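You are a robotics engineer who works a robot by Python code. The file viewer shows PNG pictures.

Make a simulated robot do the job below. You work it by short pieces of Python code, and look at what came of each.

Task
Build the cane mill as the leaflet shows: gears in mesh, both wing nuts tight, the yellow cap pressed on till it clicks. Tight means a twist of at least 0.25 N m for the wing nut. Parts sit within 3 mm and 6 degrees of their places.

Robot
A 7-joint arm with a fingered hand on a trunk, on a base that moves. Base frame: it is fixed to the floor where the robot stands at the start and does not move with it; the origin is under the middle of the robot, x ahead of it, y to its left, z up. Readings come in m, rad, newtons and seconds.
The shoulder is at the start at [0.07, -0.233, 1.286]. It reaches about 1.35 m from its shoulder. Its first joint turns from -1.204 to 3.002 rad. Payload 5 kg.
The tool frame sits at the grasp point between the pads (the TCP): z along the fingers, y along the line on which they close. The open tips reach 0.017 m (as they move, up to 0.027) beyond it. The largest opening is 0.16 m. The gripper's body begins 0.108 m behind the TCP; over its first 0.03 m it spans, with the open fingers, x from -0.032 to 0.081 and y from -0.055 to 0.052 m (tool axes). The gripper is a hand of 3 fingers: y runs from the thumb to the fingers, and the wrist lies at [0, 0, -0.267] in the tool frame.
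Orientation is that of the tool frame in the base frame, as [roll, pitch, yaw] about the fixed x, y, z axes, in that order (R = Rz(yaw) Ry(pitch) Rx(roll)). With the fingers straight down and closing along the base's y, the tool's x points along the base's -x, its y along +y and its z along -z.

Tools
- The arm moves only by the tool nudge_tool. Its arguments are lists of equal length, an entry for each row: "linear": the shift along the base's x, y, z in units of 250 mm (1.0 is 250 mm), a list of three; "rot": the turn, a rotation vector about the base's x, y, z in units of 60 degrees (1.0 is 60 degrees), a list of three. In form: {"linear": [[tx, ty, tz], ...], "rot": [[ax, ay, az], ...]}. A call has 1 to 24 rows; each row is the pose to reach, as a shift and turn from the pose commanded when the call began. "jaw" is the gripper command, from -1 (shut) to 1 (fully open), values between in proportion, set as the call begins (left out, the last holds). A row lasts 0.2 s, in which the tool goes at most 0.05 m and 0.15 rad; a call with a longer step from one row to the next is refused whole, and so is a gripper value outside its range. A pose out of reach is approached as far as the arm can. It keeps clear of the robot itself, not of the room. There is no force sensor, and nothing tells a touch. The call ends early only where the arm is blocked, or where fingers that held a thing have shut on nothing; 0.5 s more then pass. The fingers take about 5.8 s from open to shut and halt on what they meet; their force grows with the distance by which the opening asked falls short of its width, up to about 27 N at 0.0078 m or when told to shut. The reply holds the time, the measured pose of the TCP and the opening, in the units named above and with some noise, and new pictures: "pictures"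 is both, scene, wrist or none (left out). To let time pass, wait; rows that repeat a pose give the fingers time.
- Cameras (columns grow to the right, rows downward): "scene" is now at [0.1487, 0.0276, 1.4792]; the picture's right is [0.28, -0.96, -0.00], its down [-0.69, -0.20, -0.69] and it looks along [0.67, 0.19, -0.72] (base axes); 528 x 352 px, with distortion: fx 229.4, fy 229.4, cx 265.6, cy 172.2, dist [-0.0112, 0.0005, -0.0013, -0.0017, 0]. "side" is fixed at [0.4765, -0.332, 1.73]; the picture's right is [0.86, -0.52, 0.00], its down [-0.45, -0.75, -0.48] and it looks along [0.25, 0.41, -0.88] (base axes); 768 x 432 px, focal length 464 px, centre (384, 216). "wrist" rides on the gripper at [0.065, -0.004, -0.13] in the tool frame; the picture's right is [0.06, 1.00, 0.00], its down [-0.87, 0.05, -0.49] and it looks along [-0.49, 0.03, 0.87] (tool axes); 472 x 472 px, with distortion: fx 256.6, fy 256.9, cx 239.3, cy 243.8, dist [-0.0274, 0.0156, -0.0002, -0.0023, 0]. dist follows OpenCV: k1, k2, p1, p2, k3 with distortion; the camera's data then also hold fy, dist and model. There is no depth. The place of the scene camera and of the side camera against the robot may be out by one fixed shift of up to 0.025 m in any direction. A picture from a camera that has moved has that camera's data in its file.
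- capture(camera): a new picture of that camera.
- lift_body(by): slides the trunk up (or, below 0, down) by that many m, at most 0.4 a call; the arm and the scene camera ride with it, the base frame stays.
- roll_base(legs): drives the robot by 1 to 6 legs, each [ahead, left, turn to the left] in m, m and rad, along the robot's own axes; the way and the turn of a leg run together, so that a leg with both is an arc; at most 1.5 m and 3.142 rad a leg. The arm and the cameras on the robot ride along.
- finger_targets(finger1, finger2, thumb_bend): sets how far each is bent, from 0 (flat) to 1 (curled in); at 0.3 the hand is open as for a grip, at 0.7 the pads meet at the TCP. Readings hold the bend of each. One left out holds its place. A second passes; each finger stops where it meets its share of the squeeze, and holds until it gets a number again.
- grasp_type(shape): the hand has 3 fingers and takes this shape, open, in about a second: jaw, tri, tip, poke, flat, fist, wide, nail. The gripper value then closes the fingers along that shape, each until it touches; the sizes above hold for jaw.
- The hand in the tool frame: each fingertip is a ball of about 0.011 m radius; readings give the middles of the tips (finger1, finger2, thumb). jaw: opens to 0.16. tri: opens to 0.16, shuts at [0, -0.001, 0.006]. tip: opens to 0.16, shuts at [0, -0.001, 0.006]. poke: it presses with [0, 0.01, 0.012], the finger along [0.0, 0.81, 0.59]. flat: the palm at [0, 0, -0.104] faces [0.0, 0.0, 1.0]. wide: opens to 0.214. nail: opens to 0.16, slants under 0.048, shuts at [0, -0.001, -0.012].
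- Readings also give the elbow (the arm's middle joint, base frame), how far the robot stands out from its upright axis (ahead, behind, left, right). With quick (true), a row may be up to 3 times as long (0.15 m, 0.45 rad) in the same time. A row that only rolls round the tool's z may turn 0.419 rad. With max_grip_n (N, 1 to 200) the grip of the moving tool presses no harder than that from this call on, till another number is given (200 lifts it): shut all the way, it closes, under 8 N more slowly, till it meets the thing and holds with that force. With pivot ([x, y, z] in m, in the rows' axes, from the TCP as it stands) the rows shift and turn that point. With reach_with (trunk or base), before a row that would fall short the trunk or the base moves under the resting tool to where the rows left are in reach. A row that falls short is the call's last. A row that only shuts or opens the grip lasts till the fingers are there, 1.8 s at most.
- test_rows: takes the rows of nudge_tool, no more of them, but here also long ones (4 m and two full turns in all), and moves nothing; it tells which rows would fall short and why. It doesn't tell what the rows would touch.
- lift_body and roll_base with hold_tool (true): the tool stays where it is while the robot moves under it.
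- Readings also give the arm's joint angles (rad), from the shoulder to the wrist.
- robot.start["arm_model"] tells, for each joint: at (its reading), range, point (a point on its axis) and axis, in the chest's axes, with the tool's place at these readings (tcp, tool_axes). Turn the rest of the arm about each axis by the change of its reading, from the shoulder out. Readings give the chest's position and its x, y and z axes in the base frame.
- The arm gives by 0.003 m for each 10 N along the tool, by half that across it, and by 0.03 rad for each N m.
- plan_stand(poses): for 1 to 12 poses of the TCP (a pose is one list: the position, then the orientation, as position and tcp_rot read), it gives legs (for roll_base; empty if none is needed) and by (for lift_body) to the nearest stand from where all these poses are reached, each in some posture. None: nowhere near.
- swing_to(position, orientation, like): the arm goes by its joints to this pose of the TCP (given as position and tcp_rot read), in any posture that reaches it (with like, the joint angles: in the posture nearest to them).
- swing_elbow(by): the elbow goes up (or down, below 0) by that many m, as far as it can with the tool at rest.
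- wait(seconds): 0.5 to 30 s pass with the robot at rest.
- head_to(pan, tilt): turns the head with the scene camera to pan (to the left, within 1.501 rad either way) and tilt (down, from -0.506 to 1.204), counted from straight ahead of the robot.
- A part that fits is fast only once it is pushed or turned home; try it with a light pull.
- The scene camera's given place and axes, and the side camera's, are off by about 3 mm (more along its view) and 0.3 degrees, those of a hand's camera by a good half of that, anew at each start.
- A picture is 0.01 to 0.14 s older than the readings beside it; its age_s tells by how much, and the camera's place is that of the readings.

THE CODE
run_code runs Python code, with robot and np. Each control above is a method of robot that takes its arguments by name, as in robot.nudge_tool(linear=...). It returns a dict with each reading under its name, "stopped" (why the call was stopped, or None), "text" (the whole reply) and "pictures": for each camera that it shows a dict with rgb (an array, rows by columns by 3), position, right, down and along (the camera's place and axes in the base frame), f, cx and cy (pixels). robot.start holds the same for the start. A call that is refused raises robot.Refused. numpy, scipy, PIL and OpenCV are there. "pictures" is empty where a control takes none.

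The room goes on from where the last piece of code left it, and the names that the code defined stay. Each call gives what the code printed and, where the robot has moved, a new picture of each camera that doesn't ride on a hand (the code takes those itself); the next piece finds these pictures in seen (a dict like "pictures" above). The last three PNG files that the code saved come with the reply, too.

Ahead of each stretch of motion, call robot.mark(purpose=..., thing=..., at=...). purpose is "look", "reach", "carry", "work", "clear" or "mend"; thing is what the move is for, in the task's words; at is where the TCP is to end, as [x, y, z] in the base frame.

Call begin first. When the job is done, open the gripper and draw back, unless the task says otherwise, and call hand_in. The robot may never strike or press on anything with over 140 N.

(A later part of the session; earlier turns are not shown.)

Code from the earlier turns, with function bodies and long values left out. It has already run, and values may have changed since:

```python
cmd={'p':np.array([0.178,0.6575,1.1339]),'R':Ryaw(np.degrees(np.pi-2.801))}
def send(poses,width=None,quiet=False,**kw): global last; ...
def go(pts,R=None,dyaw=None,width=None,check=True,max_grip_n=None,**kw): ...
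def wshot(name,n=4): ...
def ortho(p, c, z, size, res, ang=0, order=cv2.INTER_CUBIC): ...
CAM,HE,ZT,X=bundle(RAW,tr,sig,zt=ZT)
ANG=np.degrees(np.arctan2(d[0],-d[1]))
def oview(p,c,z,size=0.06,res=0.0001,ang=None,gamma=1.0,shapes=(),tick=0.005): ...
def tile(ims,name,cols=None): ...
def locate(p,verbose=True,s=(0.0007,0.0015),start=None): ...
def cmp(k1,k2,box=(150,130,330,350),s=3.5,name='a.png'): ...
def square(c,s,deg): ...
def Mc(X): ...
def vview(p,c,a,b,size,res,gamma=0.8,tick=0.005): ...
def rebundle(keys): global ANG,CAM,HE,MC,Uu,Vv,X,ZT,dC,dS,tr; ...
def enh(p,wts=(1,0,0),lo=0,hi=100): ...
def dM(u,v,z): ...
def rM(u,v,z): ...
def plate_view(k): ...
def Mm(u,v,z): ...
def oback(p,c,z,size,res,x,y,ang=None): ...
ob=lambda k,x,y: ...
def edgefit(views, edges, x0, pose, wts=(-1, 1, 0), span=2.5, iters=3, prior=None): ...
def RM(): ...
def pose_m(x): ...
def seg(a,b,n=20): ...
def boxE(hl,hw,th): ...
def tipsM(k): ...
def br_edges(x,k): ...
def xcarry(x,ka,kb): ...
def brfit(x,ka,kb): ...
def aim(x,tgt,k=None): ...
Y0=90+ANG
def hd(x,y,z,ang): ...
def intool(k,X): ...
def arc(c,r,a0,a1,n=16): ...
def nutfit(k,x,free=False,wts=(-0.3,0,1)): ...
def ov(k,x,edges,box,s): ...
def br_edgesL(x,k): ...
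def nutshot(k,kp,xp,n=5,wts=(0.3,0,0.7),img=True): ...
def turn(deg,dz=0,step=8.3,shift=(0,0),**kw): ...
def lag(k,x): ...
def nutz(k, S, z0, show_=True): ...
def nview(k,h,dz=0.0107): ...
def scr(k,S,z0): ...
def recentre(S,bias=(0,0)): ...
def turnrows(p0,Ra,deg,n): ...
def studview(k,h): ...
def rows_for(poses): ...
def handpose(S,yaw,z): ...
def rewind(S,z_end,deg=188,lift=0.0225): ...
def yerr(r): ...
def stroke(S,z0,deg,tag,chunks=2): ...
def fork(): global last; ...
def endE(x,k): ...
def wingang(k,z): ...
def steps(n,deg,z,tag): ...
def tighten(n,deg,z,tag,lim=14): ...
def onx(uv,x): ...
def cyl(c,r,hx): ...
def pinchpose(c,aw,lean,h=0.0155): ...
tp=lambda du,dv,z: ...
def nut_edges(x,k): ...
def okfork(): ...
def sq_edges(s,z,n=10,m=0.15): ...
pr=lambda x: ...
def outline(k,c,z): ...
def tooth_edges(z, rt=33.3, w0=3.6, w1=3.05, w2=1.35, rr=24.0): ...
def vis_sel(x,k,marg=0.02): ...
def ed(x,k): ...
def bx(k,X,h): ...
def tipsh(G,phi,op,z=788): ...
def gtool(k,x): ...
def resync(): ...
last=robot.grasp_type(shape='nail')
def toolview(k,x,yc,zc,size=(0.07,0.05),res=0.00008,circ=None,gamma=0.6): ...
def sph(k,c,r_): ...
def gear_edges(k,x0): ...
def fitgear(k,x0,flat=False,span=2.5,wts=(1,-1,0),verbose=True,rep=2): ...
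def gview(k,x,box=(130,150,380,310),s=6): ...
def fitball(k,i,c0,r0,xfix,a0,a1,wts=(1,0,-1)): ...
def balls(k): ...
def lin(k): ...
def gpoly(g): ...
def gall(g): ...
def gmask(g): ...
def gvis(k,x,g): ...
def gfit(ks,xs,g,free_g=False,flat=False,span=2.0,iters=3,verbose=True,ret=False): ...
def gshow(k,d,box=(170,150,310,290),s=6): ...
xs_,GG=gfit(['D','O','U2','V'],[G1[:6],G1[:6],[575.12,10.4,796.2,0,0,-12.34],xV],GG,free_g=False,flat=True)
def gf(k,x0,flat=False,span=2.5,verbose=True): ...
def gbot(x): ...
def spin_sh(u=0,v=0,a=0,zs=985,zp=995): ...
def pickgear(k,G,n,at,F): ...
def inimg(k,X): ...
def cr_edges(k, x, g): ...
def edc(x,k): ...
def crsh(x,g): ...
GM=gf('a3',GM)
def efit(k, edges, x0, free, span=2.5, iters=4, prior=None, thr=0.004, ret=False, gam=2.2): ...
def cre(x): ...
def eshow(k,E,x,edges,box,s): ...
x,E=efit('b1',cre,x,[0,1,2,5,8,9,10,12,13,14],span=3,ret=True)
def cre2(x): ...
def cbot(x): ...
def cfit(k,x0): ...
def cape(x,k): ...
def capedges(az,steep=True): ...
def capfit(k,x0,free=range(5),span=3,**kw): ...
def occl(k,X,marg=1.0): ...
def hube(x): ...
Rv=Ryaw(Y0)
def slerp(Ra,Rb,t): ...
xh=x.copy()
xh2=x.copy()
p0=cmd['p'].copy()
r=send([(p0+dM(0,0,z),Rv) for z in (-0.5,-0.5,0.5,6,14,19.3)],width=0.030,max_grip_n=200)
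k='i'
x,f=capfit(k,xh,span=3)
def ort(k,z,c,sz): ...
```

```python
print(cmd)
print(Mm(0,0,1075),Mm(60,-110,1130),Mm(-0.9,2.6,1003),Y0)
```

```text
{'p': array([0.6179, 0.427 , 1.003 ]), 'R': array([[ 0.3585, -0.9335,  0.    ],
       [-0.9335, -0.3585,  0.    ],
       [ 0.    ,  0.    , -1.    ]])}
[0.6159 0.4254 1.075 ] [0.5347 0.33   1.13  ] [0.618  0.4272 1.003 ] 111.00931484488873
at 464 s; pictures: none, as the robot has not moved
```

```python
end=Mm(50,-170,1150)
robot.mark(purpose="clear",thing="yellow cap",at=[float(x) for x in end])
r=go([Mm(-0.9,2.6,1085),end],width=0.16,blend=0.04)
print(r['text'])
```

```text
t 466.0 stop None p [0.4755 0.3191 1.1479] err mm [ 0.4  1.3 -2.1] yaw 111.2 rerr mrad [ 1.3 -3.4  3.1] w 0.1600 q [ 2.3   0.48 -1.78  2.4  -1.18  0.53  0.36]
t: 466.0
position: [0.4755, 0.3191, 1.1479]
tcp_rot: [-3.138, 0.0, -1.201]
grip_width: 0.16
shape: nail
bend: [0.3, 0.3, 0.3]
fingertips: [[0.0141, 0.0904, 0.0069], [-0.0151, 0.0899, 0.0067], [0.0007, -0.093, 0.0052]]
joint angles: [2.3, 0.482, -1.775, 2.4, -1.18, 0.531, 0.356]
elbow: [0.6055, -0.0801, 1.6199]
joints allow a turn about the tool's z of: [2.618, -3.316]
trunk travel left (down, up): [-0.674, 0.266]
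robot x, y, heading: [0.0214, 0.2061, 0.338]
stands out: [0.576, 0.28, 0.28, 0.552]
chest position: [0.025, 0.2002, 1.2829]
chest axes: [[0.943, 0.3328, -0.0035], [-0.3328, 0.943, 0.0031], [0.0043, -0.0017, 1.0]]
head pan, tilt: [-0.15, 0.901]
at 466 s; pictures: scene, side
```

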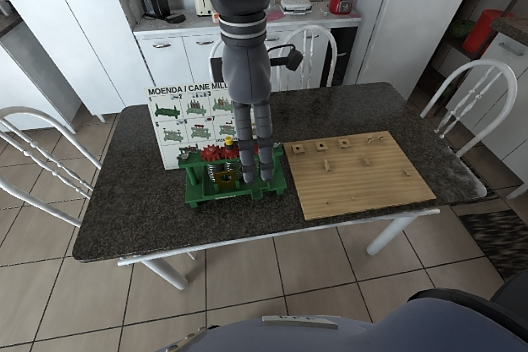

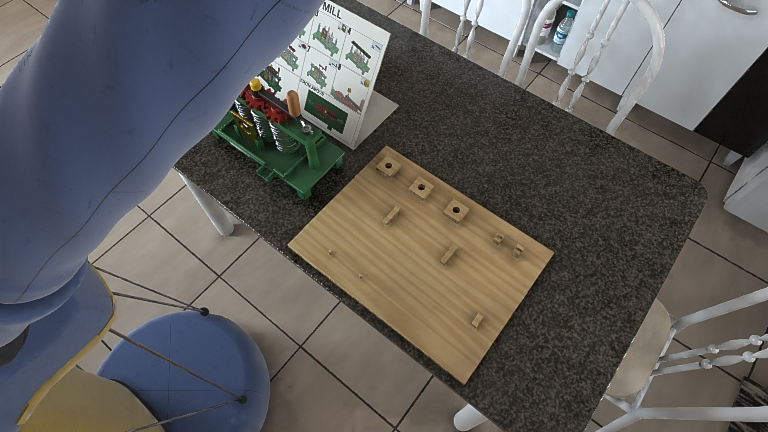

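```python
from PIL import Image
w=robot.capture(camera='wrist')['pictures']['wrist']
Image.fromarray(w['rgb']).resize((944,944),Image.LANCZOS).save('fin_w.png')
s=robot.capture(camera='side')['pictures']['side']
Image.fromarray(s['rgb']).crop((190,0,410,210)).resize((1100,1050),Image.LANCZOS).save('fin_s.png')
c=robot.capture(camera='scene')['pictures']['scene']
Image.fromarray(c['rgb']).crop((140,75,310,220)).resize((1190,1015),Image.LANCZOS).save('fin_c.png')
```

```text
at 466 s; pictures: fin_w.png, fin_s.png, fin_c.png
```

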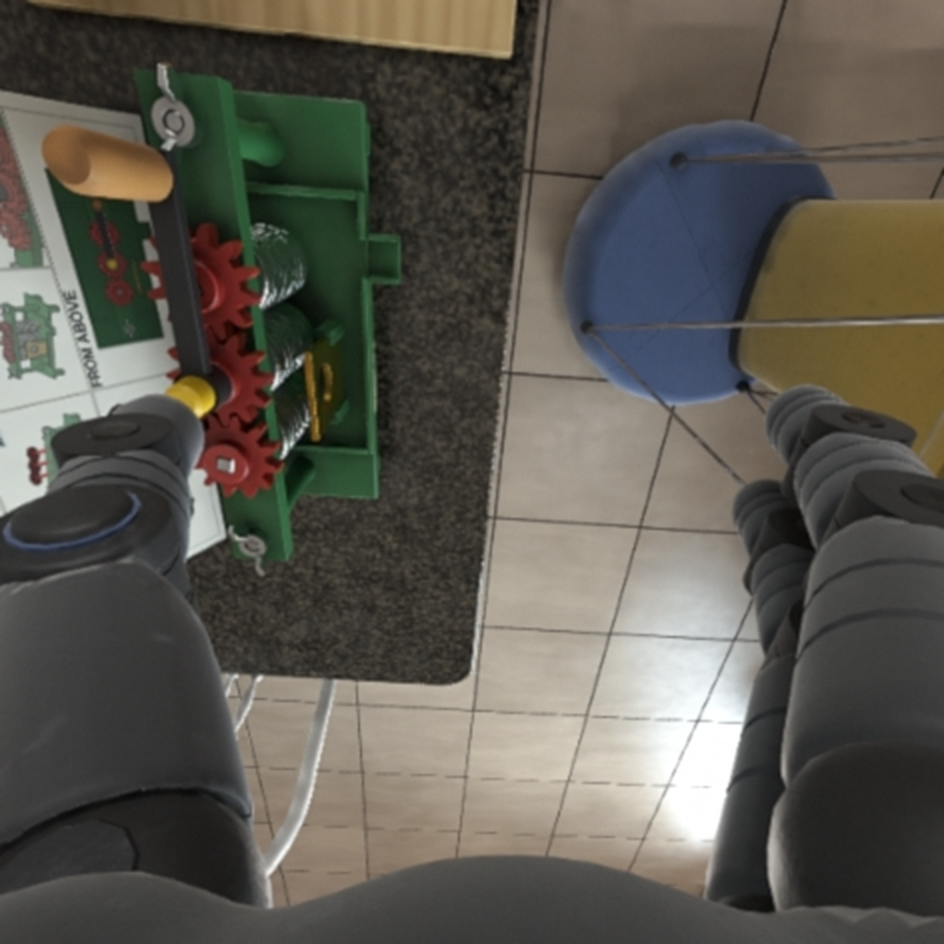

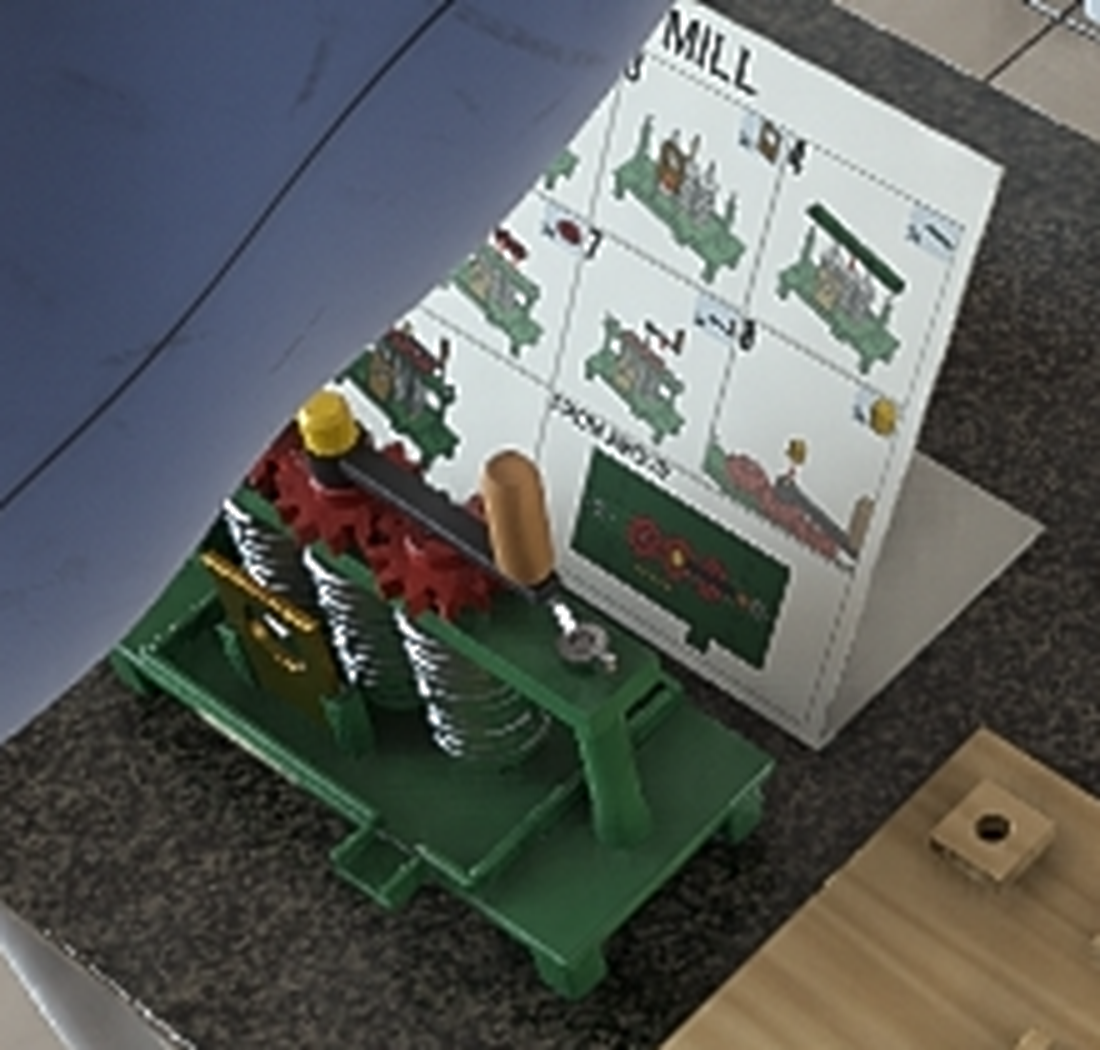

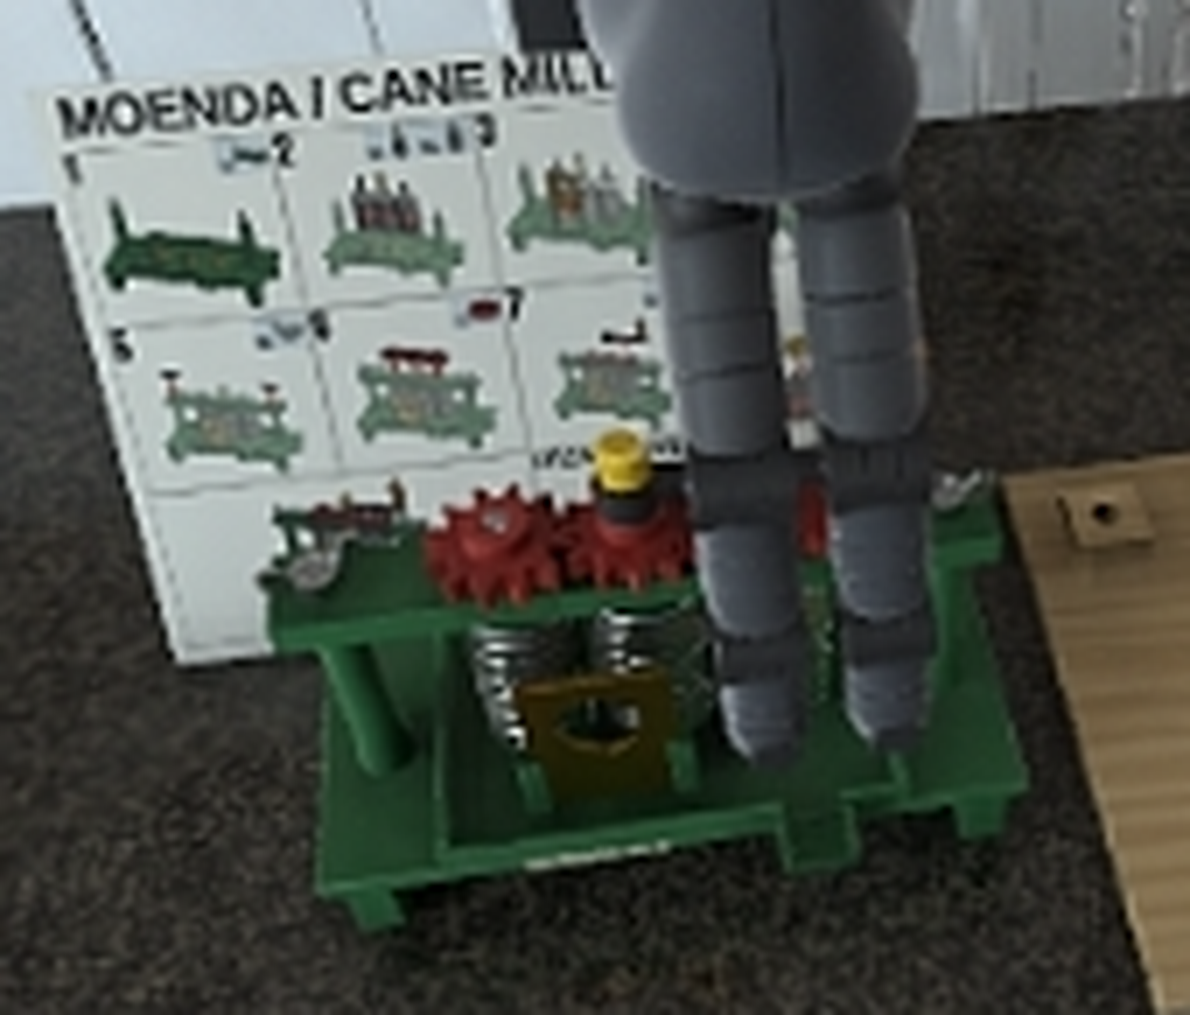

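Request:
hand_in()

```text
Handed in.
```

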